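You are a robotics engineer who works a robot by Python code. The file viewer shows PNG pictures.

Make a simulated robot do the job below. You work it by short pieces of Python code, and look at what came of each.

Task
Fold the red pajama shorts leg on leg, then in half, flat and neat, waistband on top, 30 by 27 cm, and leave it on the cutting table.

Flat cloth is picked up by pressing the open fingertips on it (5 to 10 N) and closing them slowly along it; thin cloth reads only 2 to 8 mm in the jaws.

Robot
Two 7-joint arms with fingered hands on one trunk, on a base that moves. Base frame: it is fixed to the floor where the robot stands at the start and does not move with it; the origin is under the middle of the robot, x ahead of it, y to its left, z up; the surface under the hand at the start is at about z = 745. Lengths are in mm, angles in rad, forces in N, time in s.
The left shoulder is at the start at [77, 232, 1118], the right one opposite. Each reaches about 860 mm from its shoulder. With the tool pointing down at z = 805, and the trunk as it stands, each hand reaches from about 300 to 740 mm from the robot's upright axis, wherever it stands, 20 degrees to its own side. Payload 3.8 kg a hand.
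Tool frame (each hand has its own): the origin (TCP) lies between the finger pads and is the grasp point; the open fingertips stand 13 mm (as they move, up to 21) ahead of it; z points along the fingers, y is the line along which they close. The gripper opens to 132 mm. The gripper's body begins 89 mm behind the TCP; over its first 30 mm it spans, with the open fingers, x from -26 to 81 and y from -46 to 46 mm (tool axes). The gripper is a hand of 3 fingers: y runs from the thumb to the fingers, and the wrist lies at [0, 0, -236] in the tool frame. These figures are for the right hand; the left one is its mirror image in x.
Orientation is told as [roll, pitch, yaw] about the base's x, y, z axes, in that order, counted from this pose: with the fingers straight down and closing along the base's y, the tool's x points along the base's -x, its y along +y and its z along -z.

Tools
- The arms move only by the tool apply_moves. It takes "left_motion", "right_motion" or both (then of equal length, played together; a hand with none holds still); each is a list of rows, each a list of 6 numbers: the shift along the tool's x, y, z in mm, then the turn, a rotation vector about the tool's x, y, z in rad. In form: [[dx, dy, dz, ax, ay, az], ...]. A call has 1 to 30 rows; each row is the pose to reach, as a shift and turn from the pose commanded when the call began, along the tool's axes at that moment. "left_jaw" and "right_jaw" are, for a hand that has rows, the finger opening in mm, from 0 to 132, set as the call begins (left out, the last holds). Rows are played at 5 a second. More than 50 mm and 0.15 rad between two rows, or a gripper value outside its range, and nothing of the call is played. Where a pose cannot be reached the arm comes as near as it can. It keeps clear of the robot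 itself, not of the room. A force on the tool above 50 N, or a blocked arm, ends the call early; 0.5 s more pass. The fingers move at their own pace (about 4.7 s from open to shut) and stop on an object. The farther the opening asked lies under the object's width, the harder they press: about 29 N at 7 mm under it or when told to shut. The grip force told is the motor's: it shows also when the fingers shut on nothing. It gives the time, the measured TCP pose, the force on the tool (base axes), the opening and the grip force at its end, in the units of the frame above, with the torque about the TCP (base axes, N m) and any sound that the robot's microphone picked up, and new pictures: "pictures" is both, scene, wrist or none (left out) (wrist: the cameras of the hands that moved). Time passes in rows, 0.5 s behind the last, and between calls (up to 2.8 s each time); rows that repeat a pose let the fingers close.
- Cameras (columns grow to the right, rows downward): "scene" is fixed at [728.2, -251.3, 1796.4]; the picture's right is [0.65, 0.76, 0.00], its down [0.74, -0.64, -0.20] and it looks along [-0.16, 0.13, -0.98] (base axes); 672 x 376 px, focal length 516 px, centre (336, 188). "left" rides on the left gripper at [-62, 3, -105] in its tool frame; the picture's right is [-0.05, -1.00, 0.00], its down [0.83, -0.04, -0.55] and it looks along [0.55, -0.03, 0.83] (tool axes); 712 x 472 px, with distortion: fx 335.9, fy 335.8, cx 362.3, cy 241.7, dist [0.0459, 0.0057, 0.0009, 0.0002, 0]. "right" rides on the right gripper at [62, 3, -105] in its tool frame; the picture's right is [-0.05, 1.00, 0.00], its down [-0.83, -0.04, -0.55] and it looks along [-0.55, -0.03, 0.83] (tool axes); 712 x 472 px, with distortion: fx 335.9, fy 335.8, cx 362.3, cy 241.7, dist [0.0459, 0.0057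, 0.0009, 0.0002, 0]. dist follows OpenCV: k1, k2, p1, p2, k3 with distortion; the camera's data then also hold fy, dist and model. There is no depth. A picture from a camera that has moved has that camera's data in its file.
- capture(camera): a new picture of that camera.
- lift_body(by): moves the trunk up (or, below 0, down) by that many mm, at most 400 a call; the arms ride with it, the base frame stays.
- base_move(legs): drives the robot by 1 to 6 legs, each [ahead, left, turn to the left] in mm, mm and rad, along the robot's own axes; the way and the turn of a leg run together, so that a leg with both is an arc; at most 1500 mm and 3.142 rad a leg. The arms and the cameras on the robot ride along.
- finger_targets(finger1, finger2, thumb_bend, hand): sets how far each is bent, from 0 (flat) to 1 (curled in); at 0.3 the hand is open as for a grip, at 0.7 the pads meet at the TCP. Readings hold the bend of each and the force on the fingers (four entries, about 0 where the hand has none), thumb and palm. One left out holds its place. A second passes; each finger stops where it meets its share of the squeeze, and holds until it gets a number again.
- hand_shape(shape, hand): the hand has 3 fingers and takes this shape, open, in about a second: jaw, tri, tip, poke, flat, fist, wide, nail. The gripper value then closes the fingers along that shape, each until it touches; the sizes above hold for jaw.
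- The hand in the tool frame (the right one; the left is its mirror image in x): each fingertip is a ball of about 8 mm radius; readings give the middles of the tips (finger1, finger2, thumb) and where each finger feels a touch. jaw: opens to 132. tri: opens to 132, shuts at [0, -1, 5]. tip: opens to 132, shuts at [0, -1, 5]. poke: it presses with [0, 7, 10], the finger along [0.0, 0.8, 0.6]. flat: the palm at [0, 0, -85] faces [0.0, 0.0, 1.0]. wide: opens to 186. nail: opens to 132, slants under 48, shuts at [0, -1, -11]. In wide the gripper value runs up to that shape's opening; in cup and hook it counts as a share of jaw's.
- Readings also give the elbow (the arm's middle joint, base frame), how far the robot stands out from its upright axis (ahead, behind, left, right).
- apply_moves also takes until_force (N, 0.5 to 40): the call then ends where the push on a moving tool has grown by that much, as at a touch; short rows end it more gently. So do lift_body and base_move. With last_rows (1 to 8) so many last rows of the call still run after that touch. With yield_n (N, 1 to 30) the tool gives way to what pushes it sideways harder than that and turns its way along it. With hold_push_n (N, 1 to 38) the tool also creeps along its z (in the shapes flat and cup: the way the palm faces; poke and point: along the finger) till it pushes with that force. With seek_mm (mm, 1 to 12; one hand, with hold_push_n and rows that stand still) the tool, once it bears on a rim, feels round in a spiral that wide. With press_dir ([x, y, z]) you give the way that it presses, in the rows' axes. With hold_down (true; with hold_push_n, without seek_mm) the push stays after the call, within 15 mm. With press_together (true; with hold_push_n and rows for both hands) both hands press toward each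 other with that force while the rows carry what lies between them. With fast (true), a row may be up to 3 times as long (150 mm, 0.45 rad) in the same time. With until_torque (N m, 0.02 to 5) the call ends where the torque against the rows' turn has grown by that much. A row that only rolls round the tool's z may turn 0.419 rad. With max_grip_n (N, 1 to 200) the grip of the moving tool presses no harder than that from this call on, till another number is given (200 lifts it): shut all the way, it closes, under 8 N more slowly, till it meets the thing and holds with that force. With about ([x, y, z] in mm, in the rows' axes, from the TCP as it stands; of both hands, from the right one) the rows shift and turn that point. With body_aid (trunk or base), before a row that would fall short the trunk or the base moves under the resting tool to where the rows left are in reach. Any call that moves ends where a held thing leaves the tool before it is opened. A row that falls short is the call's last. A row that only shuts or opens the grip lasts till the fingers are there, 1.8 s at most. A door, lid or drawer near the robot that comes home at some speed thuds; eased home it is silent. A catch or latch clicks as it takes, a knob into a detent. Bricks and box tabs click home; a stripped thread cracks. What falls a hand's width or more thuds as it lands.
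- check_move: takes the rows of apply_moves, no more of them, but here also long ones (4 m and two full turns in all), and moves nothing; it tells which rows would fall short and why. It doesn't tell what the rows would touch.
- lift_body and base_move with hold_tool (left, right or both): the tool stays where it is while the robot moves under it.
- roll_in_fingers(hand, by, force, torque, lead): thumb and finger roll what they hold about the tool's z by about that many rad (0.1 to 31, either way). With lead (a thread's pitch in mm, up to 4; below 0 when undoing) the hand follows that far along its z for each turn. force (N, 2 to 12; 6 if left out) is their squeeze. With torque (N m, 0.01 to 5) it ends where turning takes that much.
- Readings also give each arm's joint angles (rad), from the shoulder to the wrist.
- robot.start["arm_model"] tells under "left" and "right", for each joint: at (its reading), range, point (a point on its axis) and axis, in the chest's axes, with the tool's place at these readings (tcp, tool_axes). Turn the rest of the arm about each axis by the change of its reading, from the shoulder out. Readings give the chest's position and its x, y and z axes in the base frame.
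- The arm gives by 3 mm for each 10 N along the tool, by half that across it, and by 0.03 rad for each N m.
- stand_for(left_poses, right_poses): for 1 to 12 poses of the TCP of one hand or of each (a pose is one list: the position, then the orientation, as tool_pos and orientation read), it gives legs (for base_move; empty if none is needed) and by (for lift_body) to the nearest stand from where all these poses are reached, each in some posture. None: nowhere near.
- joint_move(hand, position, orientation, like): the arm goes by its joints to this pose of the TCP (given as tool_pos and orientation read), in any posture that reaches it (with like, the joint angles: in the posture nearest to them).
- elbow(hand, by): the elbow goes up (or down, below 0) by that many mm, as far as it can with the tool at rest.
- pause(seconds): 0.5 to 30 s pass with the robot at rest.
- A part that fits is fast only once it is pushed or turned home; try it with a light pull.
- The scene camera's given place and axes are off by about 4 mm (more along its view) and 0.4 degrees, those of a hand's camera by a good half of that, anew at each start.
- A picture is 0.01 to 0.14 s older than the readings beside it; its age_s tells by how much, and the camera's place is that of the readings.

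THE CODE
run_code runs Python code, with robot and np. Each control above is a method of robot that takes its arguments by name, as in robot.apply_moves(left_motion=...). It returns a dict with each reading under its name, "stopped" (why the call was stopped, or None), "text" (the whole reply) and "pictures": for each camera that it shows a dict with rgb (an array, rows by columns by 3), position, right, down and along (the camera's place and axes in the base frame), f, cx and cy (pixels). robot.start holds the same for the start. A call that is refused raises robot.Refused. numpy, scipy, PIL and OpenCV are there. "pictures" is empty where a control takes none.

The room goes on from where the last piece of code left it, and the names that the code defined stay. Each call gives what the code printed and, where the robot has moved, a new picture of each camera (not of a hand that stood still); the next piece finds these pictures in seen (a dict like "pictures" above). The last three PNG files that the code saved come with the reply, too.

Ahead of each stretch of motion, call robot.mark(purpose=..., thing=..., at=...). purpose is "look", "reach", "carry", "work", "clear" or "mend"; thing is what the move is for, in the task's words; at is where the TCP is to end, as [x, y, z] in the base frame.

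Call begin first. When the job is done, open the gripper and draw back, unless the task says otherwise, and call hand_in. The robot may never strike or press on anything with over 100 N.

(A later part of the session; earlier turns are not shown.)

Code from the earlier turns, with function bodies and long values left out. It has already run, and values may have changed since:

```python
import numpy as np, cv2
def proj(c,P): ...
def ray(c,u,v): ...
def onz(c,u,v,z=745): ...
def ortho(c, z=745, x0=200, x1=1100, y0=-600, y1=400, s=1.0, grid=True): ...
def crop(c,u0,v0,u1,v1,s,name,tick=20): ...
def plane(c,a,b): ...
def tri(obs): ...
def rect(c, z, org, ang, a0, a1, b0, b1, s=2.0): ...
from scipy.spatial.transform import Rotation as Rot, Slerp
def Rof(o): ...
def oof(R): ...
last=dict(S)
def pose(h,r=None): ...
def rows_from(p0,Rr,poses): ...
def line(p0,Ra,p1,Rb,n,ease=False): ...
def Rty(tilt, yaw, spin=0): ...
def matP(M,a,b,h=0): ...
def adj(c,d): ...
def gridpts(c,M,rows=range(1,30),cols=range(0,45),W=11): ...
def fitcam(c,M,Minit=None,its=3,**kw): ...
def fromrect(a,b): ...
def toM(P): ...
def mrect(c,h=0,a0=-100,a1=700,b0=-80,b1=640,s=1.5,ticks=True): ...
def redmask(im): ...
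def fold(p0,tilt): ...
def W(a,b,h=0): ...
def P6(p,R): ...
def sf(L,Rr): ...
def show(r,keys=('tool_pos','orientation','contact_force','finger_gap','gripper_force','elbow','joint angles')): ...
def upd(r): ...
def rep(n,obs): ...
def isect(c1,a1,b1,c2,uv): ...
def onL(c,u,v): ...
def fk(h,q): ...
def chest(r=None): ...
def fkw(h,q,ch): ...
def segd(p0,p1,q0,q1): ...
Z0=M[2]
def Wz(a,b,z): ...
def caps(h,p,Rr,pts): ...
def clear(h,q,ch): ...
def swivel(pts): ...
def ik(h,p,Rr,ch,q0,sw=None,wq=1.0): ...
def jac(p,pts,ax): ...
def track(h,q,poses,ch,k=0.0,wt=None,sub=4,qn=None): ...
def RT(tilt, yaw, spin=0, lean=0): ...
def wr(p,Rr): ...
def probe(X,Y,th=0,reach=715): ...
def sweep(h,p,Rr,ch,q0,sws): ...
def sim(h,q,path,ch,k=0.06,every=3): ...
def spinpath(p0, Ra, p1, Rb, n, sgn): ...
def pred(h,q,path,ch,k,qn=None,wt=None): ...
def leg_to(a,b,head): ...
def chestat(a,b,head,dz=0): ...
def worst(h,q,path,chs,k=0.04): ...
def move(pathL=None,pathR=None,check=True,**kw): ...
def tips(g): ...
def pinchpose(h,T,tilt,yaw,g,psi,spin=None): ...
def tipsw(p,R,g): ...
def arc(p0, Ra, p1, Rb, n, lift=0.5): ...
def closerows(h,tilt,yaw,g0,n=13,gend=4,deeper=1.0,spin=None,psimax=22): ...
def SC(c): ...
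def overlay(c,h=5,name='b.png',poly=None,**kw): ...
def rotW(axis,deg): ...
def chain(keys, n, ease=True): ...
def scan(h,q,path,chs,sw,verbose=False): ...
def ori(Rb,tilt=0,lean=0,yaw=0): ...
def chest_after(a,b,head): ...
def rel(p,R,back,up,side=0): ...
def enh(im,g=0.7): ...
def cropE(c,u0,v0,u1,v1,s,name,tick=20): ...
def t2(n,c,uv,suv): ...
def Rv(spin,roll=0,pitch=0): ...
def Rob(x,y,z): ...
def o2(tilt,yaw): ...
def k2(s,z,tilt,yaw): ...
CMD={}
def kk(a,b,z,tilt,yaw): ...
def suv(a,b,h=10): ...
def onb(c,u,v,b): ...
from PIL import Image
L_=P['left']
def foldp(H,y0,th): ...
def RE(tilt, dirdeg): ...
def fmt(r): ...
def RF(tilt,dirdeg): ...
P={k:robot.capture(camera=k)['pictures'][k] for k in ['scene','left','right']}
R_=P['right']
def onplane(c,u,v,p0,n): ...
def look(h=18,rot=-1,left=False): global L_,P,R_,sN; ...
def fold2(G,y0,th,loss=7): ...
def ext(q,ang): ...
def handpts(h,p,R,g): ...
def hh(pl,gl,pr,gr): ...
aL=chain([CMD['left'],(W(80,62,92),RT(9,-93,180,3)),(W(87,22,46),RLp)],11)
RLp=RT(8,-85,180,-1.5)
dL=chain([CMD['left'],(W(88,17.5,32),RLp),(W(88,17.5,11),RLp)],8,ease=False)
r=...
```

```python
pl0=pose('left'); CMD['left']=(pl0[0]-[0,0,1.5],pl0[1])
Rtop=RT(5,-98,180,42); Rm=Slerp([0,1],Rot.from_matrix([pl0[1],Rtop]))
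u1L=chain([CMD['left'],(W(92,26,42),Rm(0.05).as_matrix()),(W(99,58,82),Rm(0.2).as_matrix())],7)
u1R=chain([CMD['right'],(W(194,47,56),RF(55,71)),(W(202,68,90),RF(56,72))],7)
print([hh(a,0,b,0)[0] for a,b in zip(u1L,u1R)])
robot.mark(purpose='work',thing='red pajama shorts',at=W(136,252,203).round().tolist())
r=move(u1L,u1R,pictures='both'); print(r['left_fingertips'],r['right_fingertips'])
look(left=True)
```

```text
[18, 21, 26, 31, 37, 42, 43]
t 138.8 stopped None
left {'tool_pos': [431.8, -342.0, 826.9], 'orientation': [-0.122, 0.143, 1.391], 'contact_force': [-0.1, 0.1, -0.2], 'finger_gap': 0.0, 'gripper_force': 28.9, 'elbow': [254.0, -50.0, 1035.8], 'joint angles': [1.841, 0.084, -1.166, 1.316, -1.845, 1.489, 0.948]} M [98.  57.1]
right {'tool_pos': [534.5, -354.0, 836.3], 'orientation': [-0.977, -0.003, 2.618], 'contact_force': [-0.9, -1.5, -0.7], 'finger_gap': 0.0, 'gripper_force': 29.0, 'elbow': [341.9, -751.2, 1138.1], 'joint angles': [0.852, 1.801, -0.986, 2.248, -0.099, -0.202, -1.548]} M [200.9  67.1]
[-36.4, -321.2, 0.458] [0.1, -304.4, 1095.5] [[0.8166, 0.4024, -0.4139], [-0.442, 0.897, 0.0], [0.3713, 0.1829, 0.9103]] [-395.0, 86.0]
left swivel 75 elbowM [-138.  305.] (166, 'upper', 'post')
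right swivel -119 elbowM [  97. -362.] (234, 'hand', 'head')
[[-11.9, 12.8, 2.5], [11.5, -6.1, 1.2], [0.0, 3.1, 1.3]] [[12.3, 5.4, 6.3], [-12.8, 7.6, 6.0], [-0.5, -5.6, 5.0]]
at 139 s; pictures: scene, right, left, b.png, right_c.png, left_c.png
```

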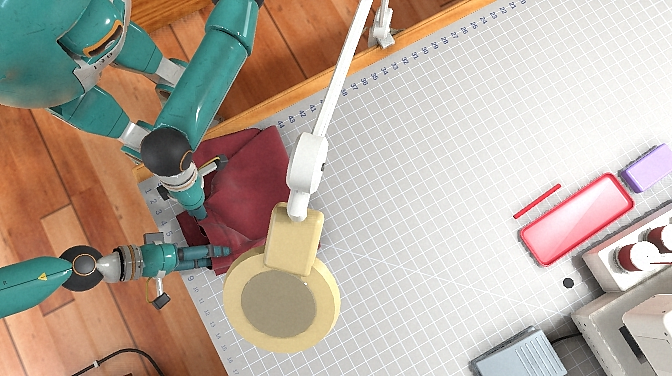

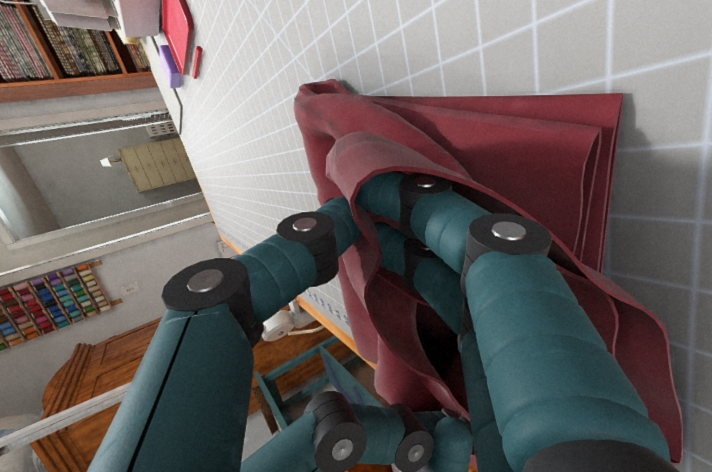

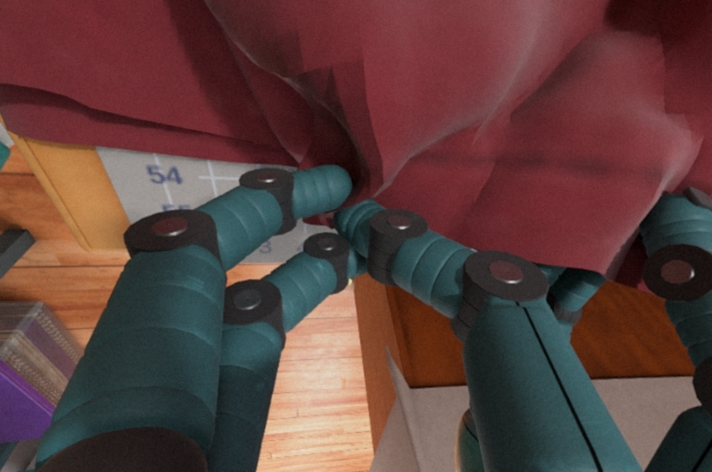

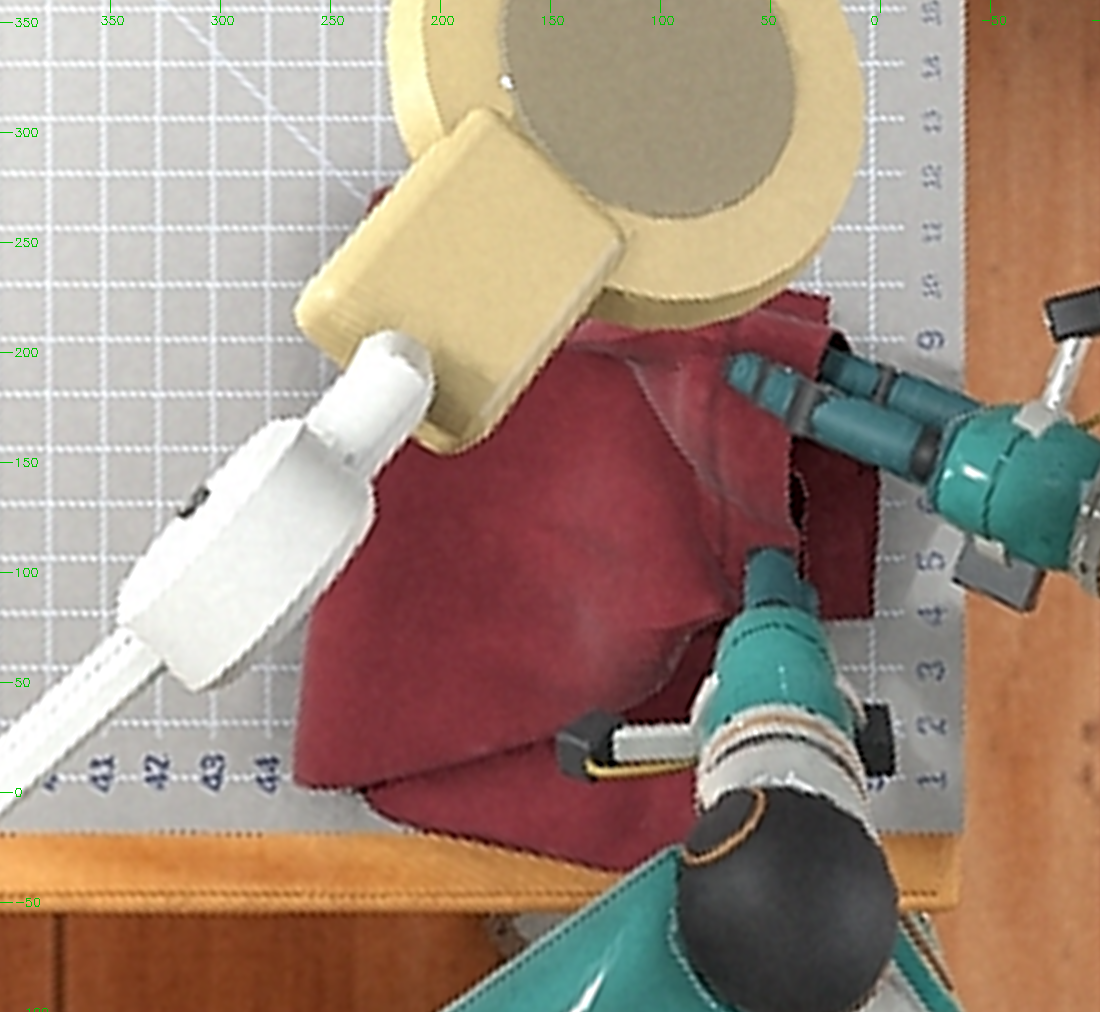

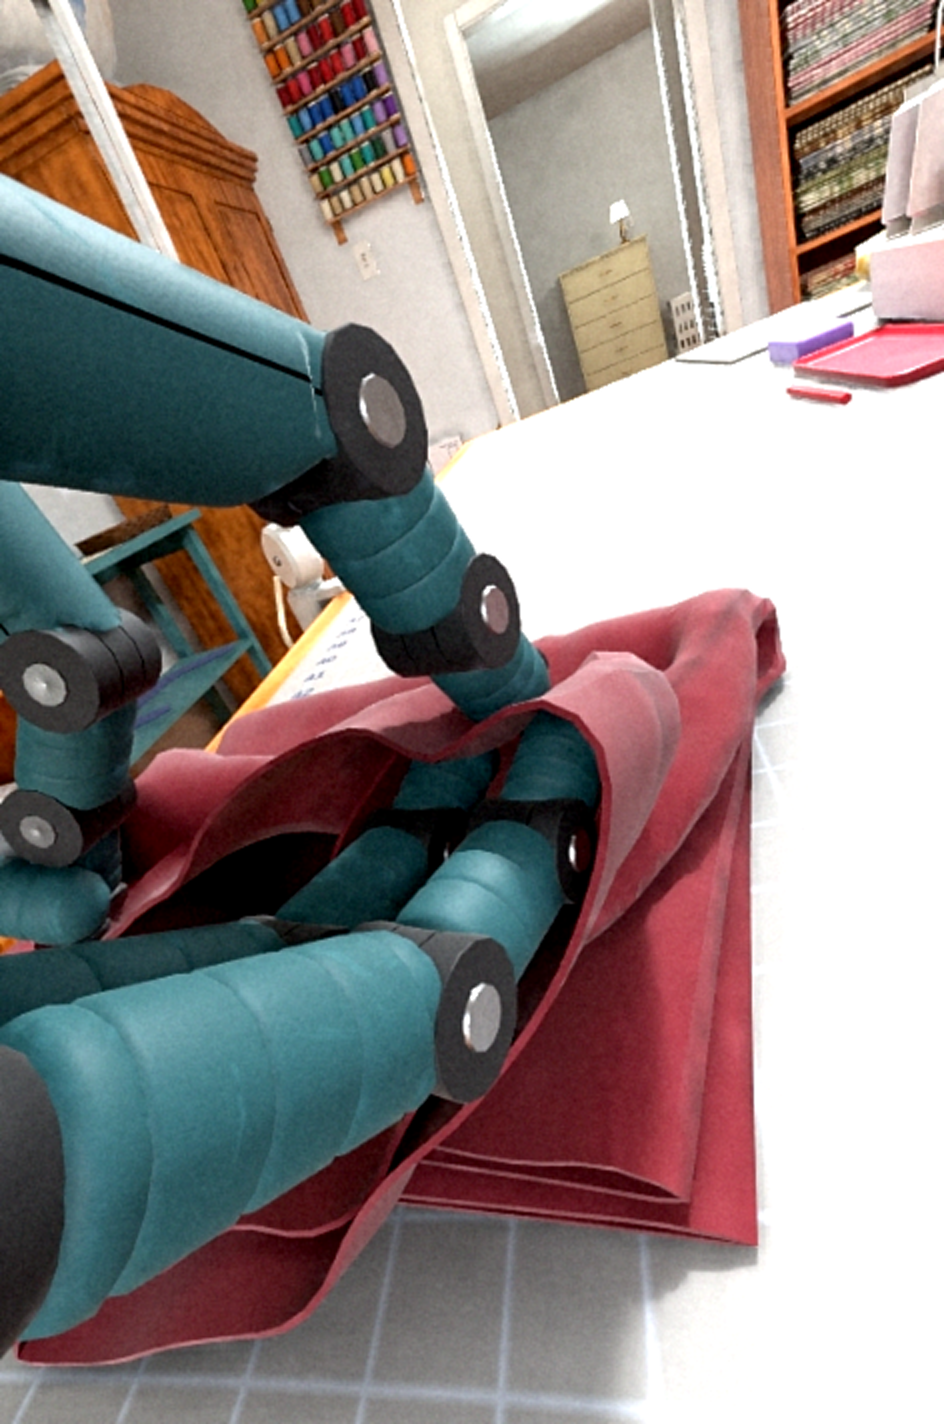

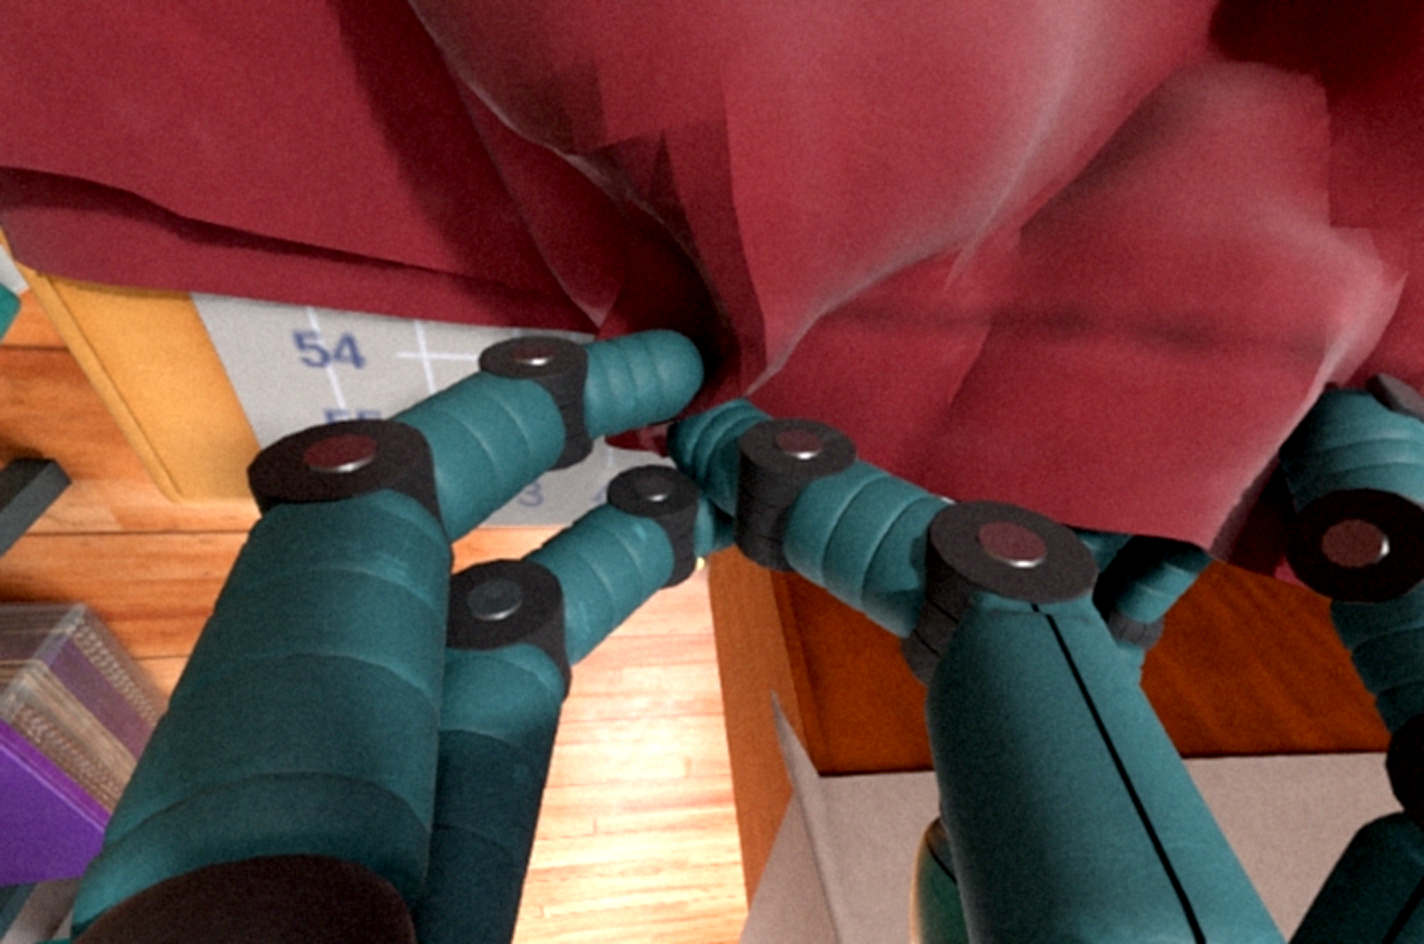

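```python
cropE(P['scene'],160,170,240,280,10,'cs.png',tick=10)
im=cv2.resize(enh(R_['rgb'][230:472,480:712],0.8),None,fx=5,fy=5,interpolation=cv2.INTER_CUBIC); Image.fromarray(np.ascontiguousarray(np.rot90(im,-1))).save('z.png')
t2('L4 near corner',R_,(679,463),(176,217))
for uv in[(679,463),(678,420),(666,335),(640,305),(600,277),(616,300),(612,355)]: print(uv,[(toM(onz(R_,*uv,Z0+h)).round().tolist(),h) for h in(0,5,10,15,20)])
print('grid',[toM(onz(R_,*uv,Z0)).round(1).tolist() for uv in[(692,218),(686,283),(622,94)]])
```

```text
L4 near corner [80.9  3.1] h 10.5 [1.1 1.1]
(679, 463) [([70.0, 7.0], 0), ([76.0, 6.0], 5), ([81.0, 4.0], 10), ([87.0, 3.0], 15), ([92.0, 1.0], 20)]
(678, 420) [([93.0, 8.0], 0), ([97.0, 6.0], 5), ([102.0, 5.0], 10), ([107.0, 3.0], 15), ([112.0, 2.0], 20)]
(666, 335) [([131.0, 12.0], 0), ([135.0, 10.0], 5), ([138.0, 9.0], 10), ([142.0, 7.0], 15), ([145.0, 5.0], 20)]
(640, 305) [([142.0, 20.0], 0), ([145.0, 18.0], 5), ([148.0, 16.0], 10), ([151.0, 14.0], 15), ([154.0, 12.0], 20)]
(600, 277) [([150.0, 34.0], 0), ([153.0, 31.0], 5), ([156.0, 29.0], 10), ([159.0, 27.0], 15), ([162.0, 24.0], 20)]
(616, 300) [([141.0, 28.0], 0), ([144.0, 26.0], 5), ([147.0, 24.0], 10), ([151.0, 21.0], 15), ([154.0, 19.0], 20)]
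(612, 355) [([112.0, 30.0], 0), ([116.0, 27.0], 5), ([120.0, 25.0], 10), ([124.0, 23.0], 15), ([129.0, 21.0], 20)]
grid [[180.0, 7.3], [155.5, 7.4], [223.3, 27.5]]
at 139 s; pictures: cs.png, z.png
```

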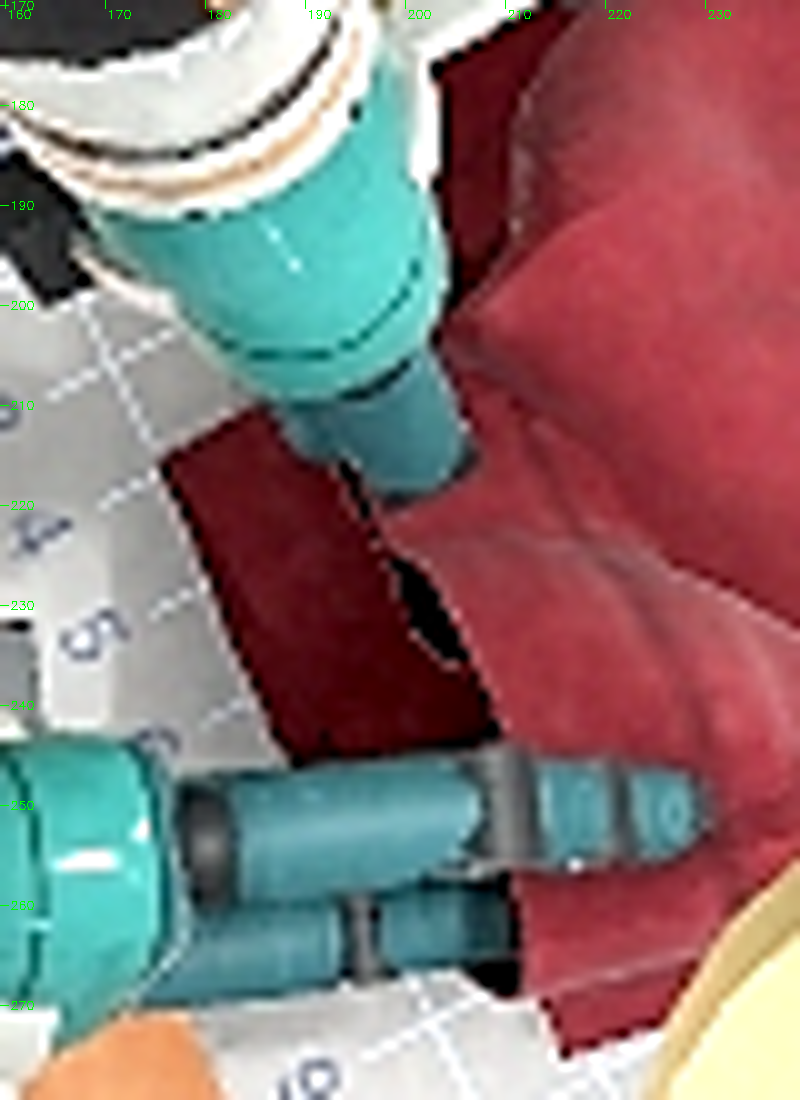

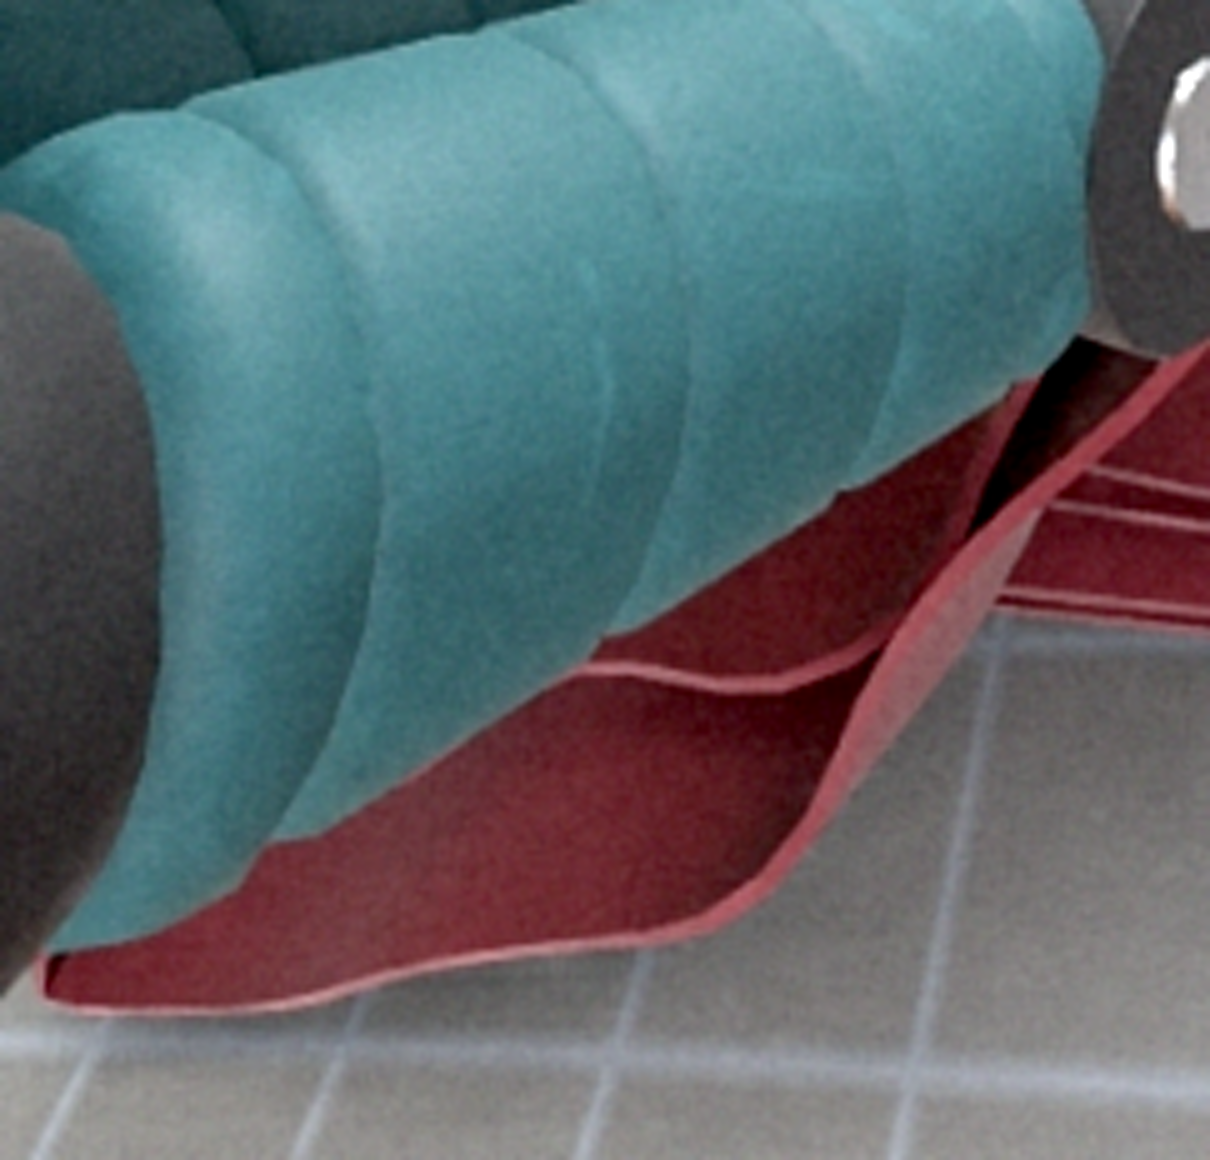

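```python
robot.mark(purpose='mend',thing='waistband of the red pajama shorts',at=W(117,20,20).round().tolist())
r=upd(robot.finger_targets(finger2=0.45,hand='left'))
print({k:r[k] for k in r if k.startswith('left') and any(s in k for s in('bend','finger','force'))})
look(left=True)
```

```text
{'left_contact_force': [0.5, 0.3, 0.1], 'left_mean force': [0.08, 0.22, -0.08], 'left_finger_gap': 0.0, 'left_gripper_force': 0.0, 'left_bend': [0.65, 0.67, 0.7], 'left_finger forces': [0.0, 0.0, 0.0, 0.0, 0.0, 0.0], 'left_fingertips': [[-12.8, 16.8, 4.0], [12.0, 12.5, 3.6], [-0.1, 9.0, -2.1]]}
at 140 s; pictures: scene, b.png, right_c.png, left_c.png
```

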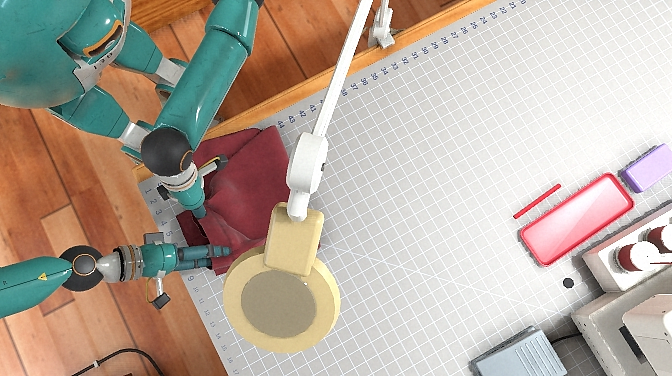

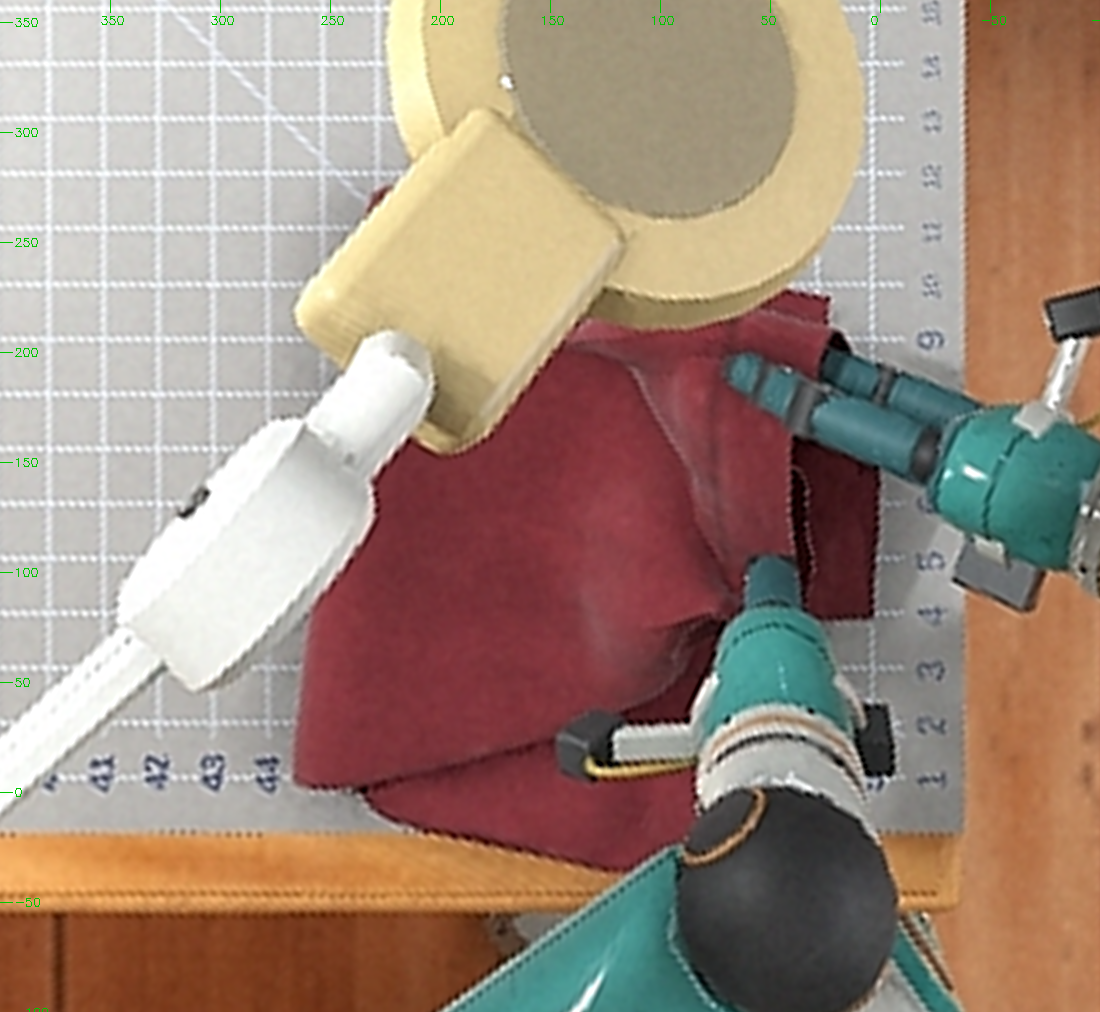

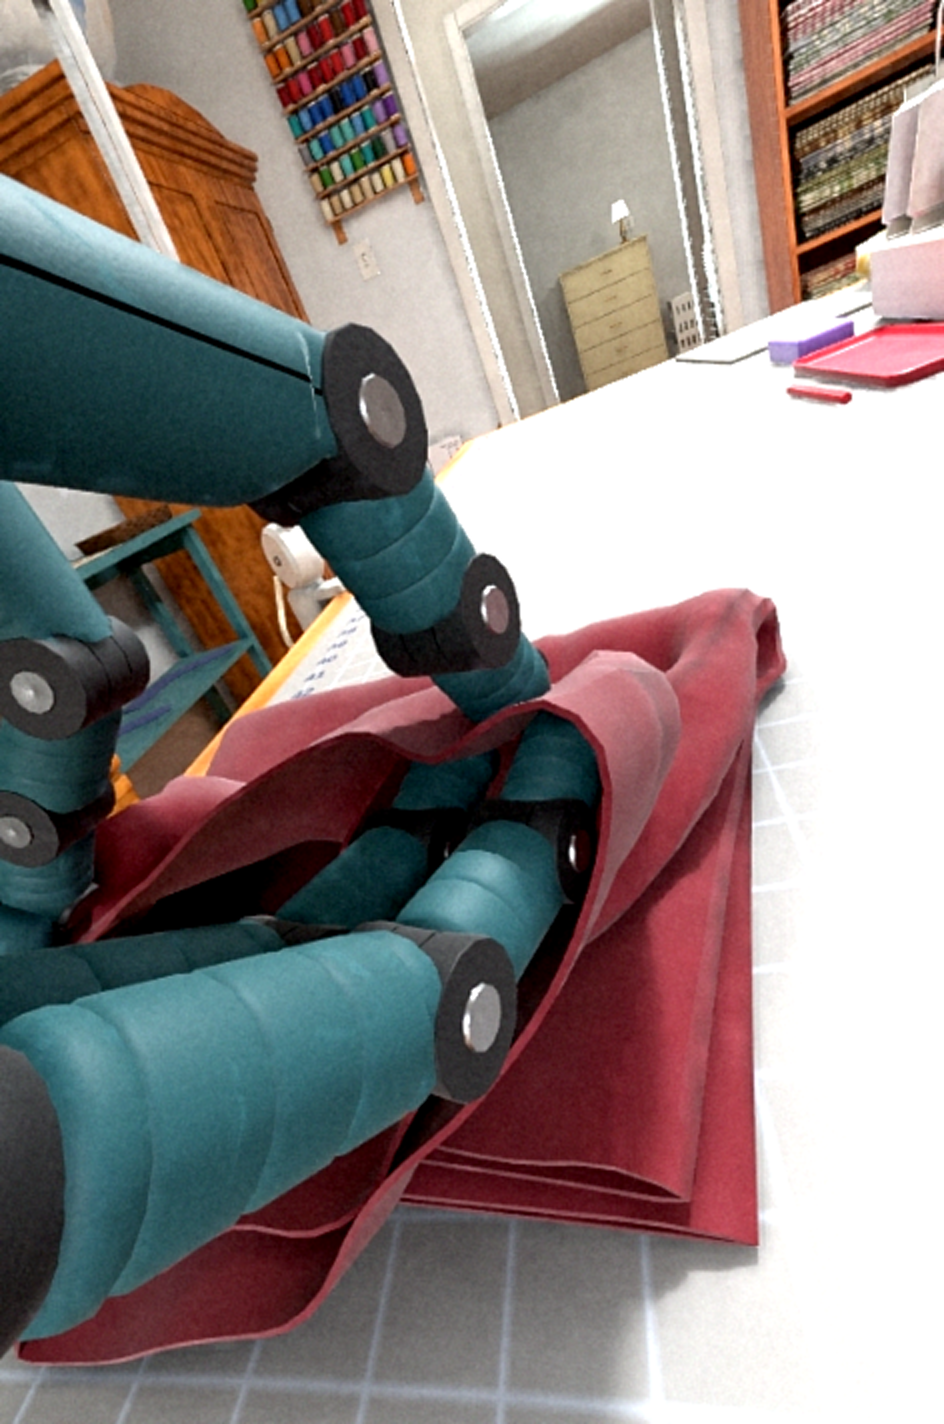

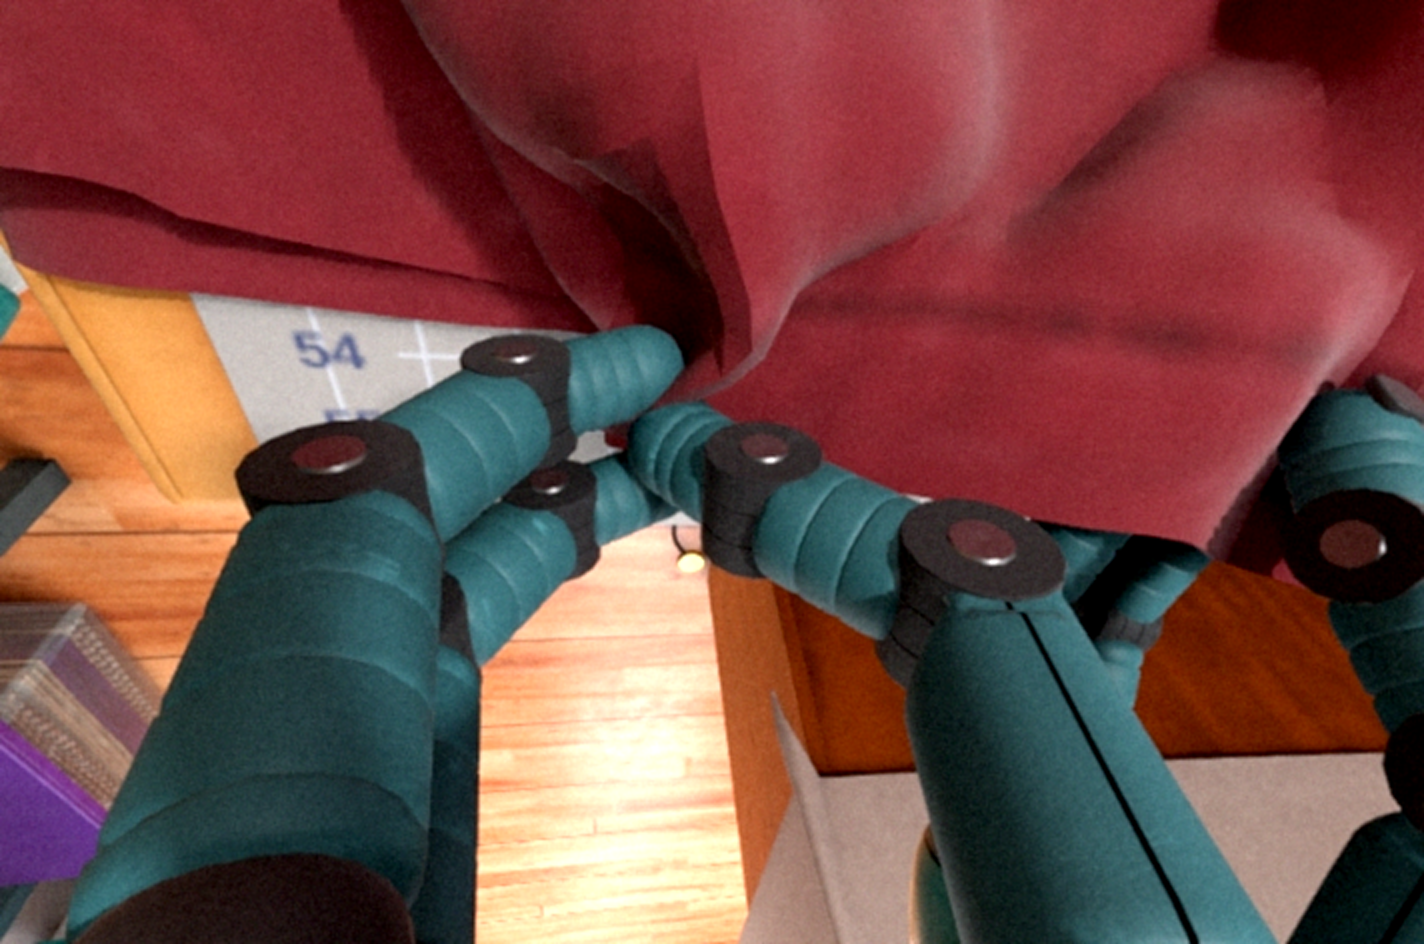

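```python
def fing(r): print({k:r[k] for k in r if k.startswith('left') and any(s in k for s in('bend','finger','force'))})
r=upd(robot.finger_targets(finger1=0.69,finger2=0.45,hand='left')); fing(r)
look(left=True); cropE(L_,240,120,450,300,5,'z.png')
```

```text
{'left_contact_force': [1.5, 0.5, 0.0], 'left_mean force': [0.94, 0.3, -0.01], 'left_finger_gap': 6.6, 'left_gripper_force': 0.1, 'left_bend': [0.61, 0.45, 1.0], 'left_finger forces': [0.0, 0.0, 0.1, 0.0, 0.0, 0.0], 'left_fingertips': [[-12.5, 21.9, 8.1], [11.6, 49.0, 5.5], [0.0, 19.0, -10.4]]}
at 141 s; pictures: scene, left, right_c.png, left_c.png, z.png
```

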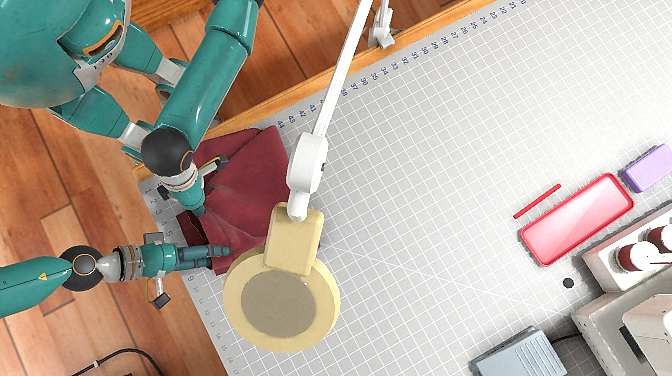

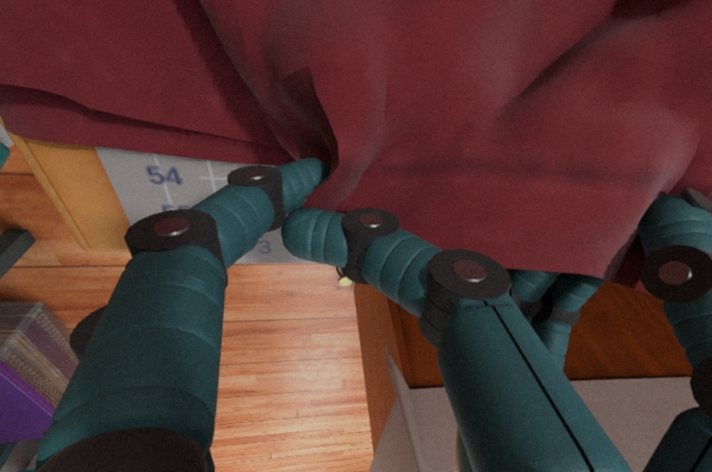

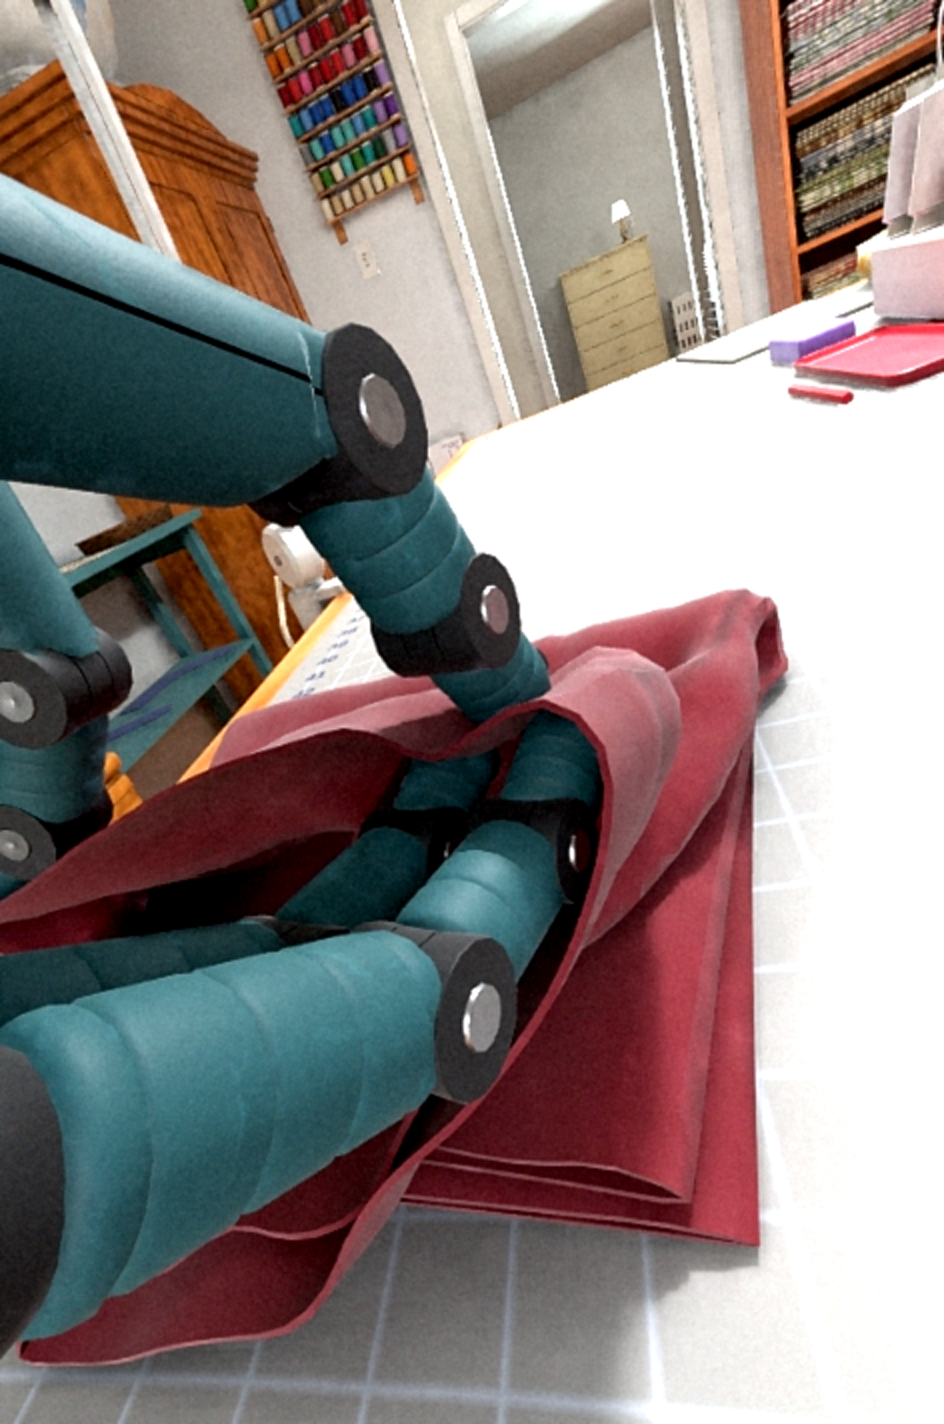

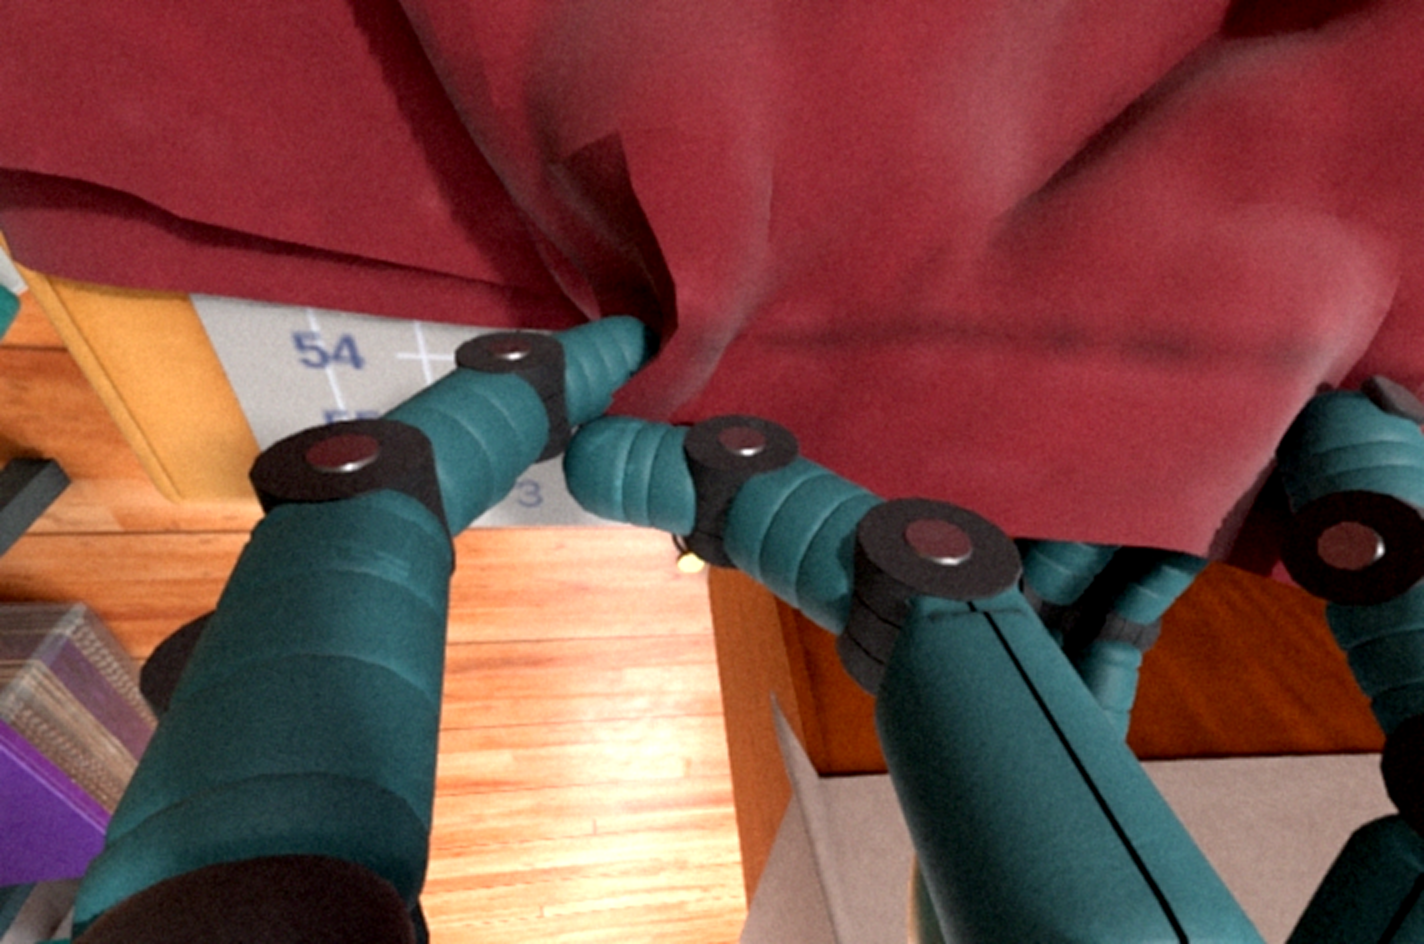

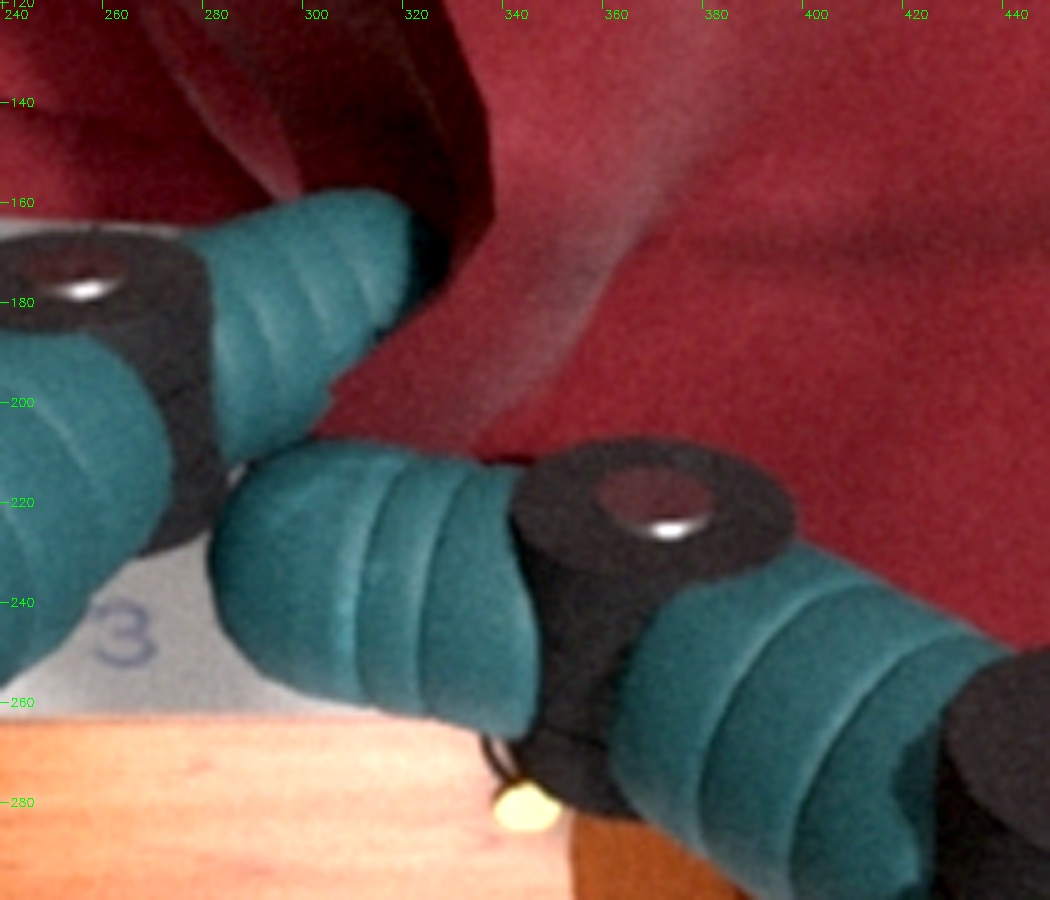

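```python
CMD['left']=pose('left') if 'left' not in CMD else CMD['left']
f1=np.array([-12.5,21.9,8.1]); print('tip now',toM(pose('left')[0]+pose('left')[1]@f1),(pose('left')[0]+pose('left')[1]@f1)[2]-Z0)
RA=RT(6,-85,180,6); pA_=W(95,3,28)-RA@f1; print(toM(pA_),pA_[2]-Z0)
for hdr in(76,84,92):
    print(hdr,hh((pA_,RA),38,(W(212,6,48),RF(55,hdr)),0),hh((W(93,10,20),RT(3,-85,180,3)),38,(W(212,6,48),RF(55,hdr)),0))
RB=RF(55,84)
aL=chain([CMD['left'],((CMD['left'][0]+pA_)/2+[0,0,8],Slerp([0,1],Rot.from_matrix([CMD['left'][1],RA]))(0.5).as_matrix()),(pA_,RA)],9)
aR=chain([CMD['right'],(W(207,35,76),RF(55,78)),(W(212,6,48),RB)],9)
print([hh(a,10,b,0)[0] for a,b in zip(aL,aR)],[round(np.linalg.norm(a[0]+a[1]@f1-b[0])) for a,b in zip(aL,aR)])
print(fmt(scan('left',last['left_joint angles'],aL,[chest()]*9,72)),fmt(scan('right',last['right_joint angles'],aR,[chest()]*9,-119)))
print(robot.check_move(left_motion=rows_from(*CMD['left'],aL),right_motion=rows_from(*CMD['right'],aR))['text'])
```

```text
tip now [77.10369909 67.4409028 ] 68.16320940724358
[116.73193963  -6.727797  ] 39.60011919614453
76 (18, 2, 2) (38, 2, 4)
84 (19, 2, 1) (38, 2, 4)
92 (20, 2, 1) (38, 2, 4)
[37, 37, 36, 35, 34, 34, 33, 33, 32] [125, 124, 123, 122, 121, 120, 120, 119, 119]
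([1.85, -0.18, -1.18, 0.99, -1.94, 1.45, 0.93], (173, 'upper', 'post'), np.float64(0.0), 223) ([0.12, 1.71, -0.32, 1.98, -0.18, 0.24, -1.72], (235, 'hand', 'head'), np.float64(0.0), 1000000000)
every row is in reach
left fingertips at the last pose, as now bent (base frame): [[417.0, -395.0, 774.0], [386.0, -415.0, 776.0], [416.0, -405.0, 793.0]]
right fingertips at the last pose, as now bent (base frame): [[544.0, -419.0, 787.0], [521.0, -412.0, 785.0], [534.0, -410.0, 796.0]]
at 141 s; pictures: scene
```

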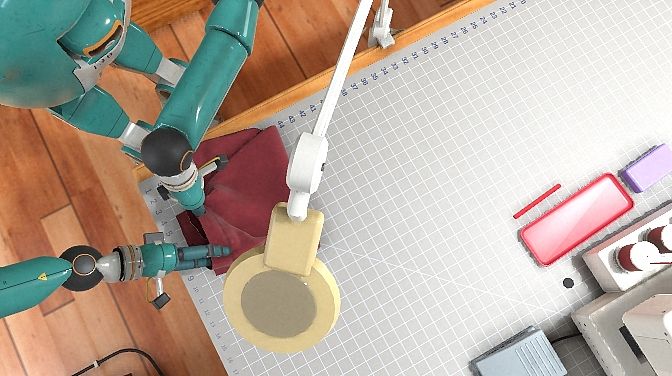

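```python
RB=RF(55,78)
aR=chain([CMD['right'],(W(207,35,76),RF(55,75)),(W(212,6,48),RB)],9)
robot.mark(purpose='mend',thing='waistband of the red pajama shorts',at=pA_.round().tolist())
r=move(aL,aR,pictures='both'); fing(r)
look(left=True)
```

```text
t 143.7 stopped None
left {'tool_pos': [434.9, -408.7, 785.1], 'orientation': [-0.103, 0.107, 1.436], 'contact_force': [0.4, 1.2, 0.2], 'finger_gap': 7.8, 'gripper_force': 0.2, 'elbow': [247.0, -133.0, 1028.0], 'joint angles': [1.873, -0.173, -1.225, 0.993, -1.885, 1.421, 0.946]} M [115.1  -7.5]
right {'tool_pos': [532.1, -417.3, 794.6], 'orientation': [-0.96, 0.002, 2.719], 'contact_force': [-0.9, -1.1, -0.4], 'finger_gap': 0.0, 'gripper_force': 28.5, 'elbow': [294.0, -788.9, 1091.9], 'joint angles': [-0.03, 1.639, -0.136, 2.047, -0.735, 0.134, -1.152]} M [212.    4.7]
[-36.4, -321.2, 0.458] [0.1, -304.3, 1095.5] [[0.8166, 0.4024, -0.4139], [-0.442, 0.897, 0.0], [0.3713, 0.183, 0.9103]] [-395.0, 86.0]
left swivel 75 elbowM [-127.  222.] (197, 'fore', 'head')
right swivel -114 elbowM [  58. -409.] (284, 'hand', 'head')
{'left_contact_force': [0.4, 1.2, 0.2], 'left_finger_gap': 7.8, 'left_gripper_force': 0.2, 'left_bend': [0.64, 0.45, 1.0], 'left_finger forces': [0.0, 0.0, 0.1, 0.0, 0.0, 0.1], 'left_fingertips': [[-12.3, 16.2, 6.8], [11.6, 49.0, 5.5], [0.5, 21.3, -12.3]]}
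at 144 s; pictures: scene, right, left, b.png, right_c.png, left_c.png
```

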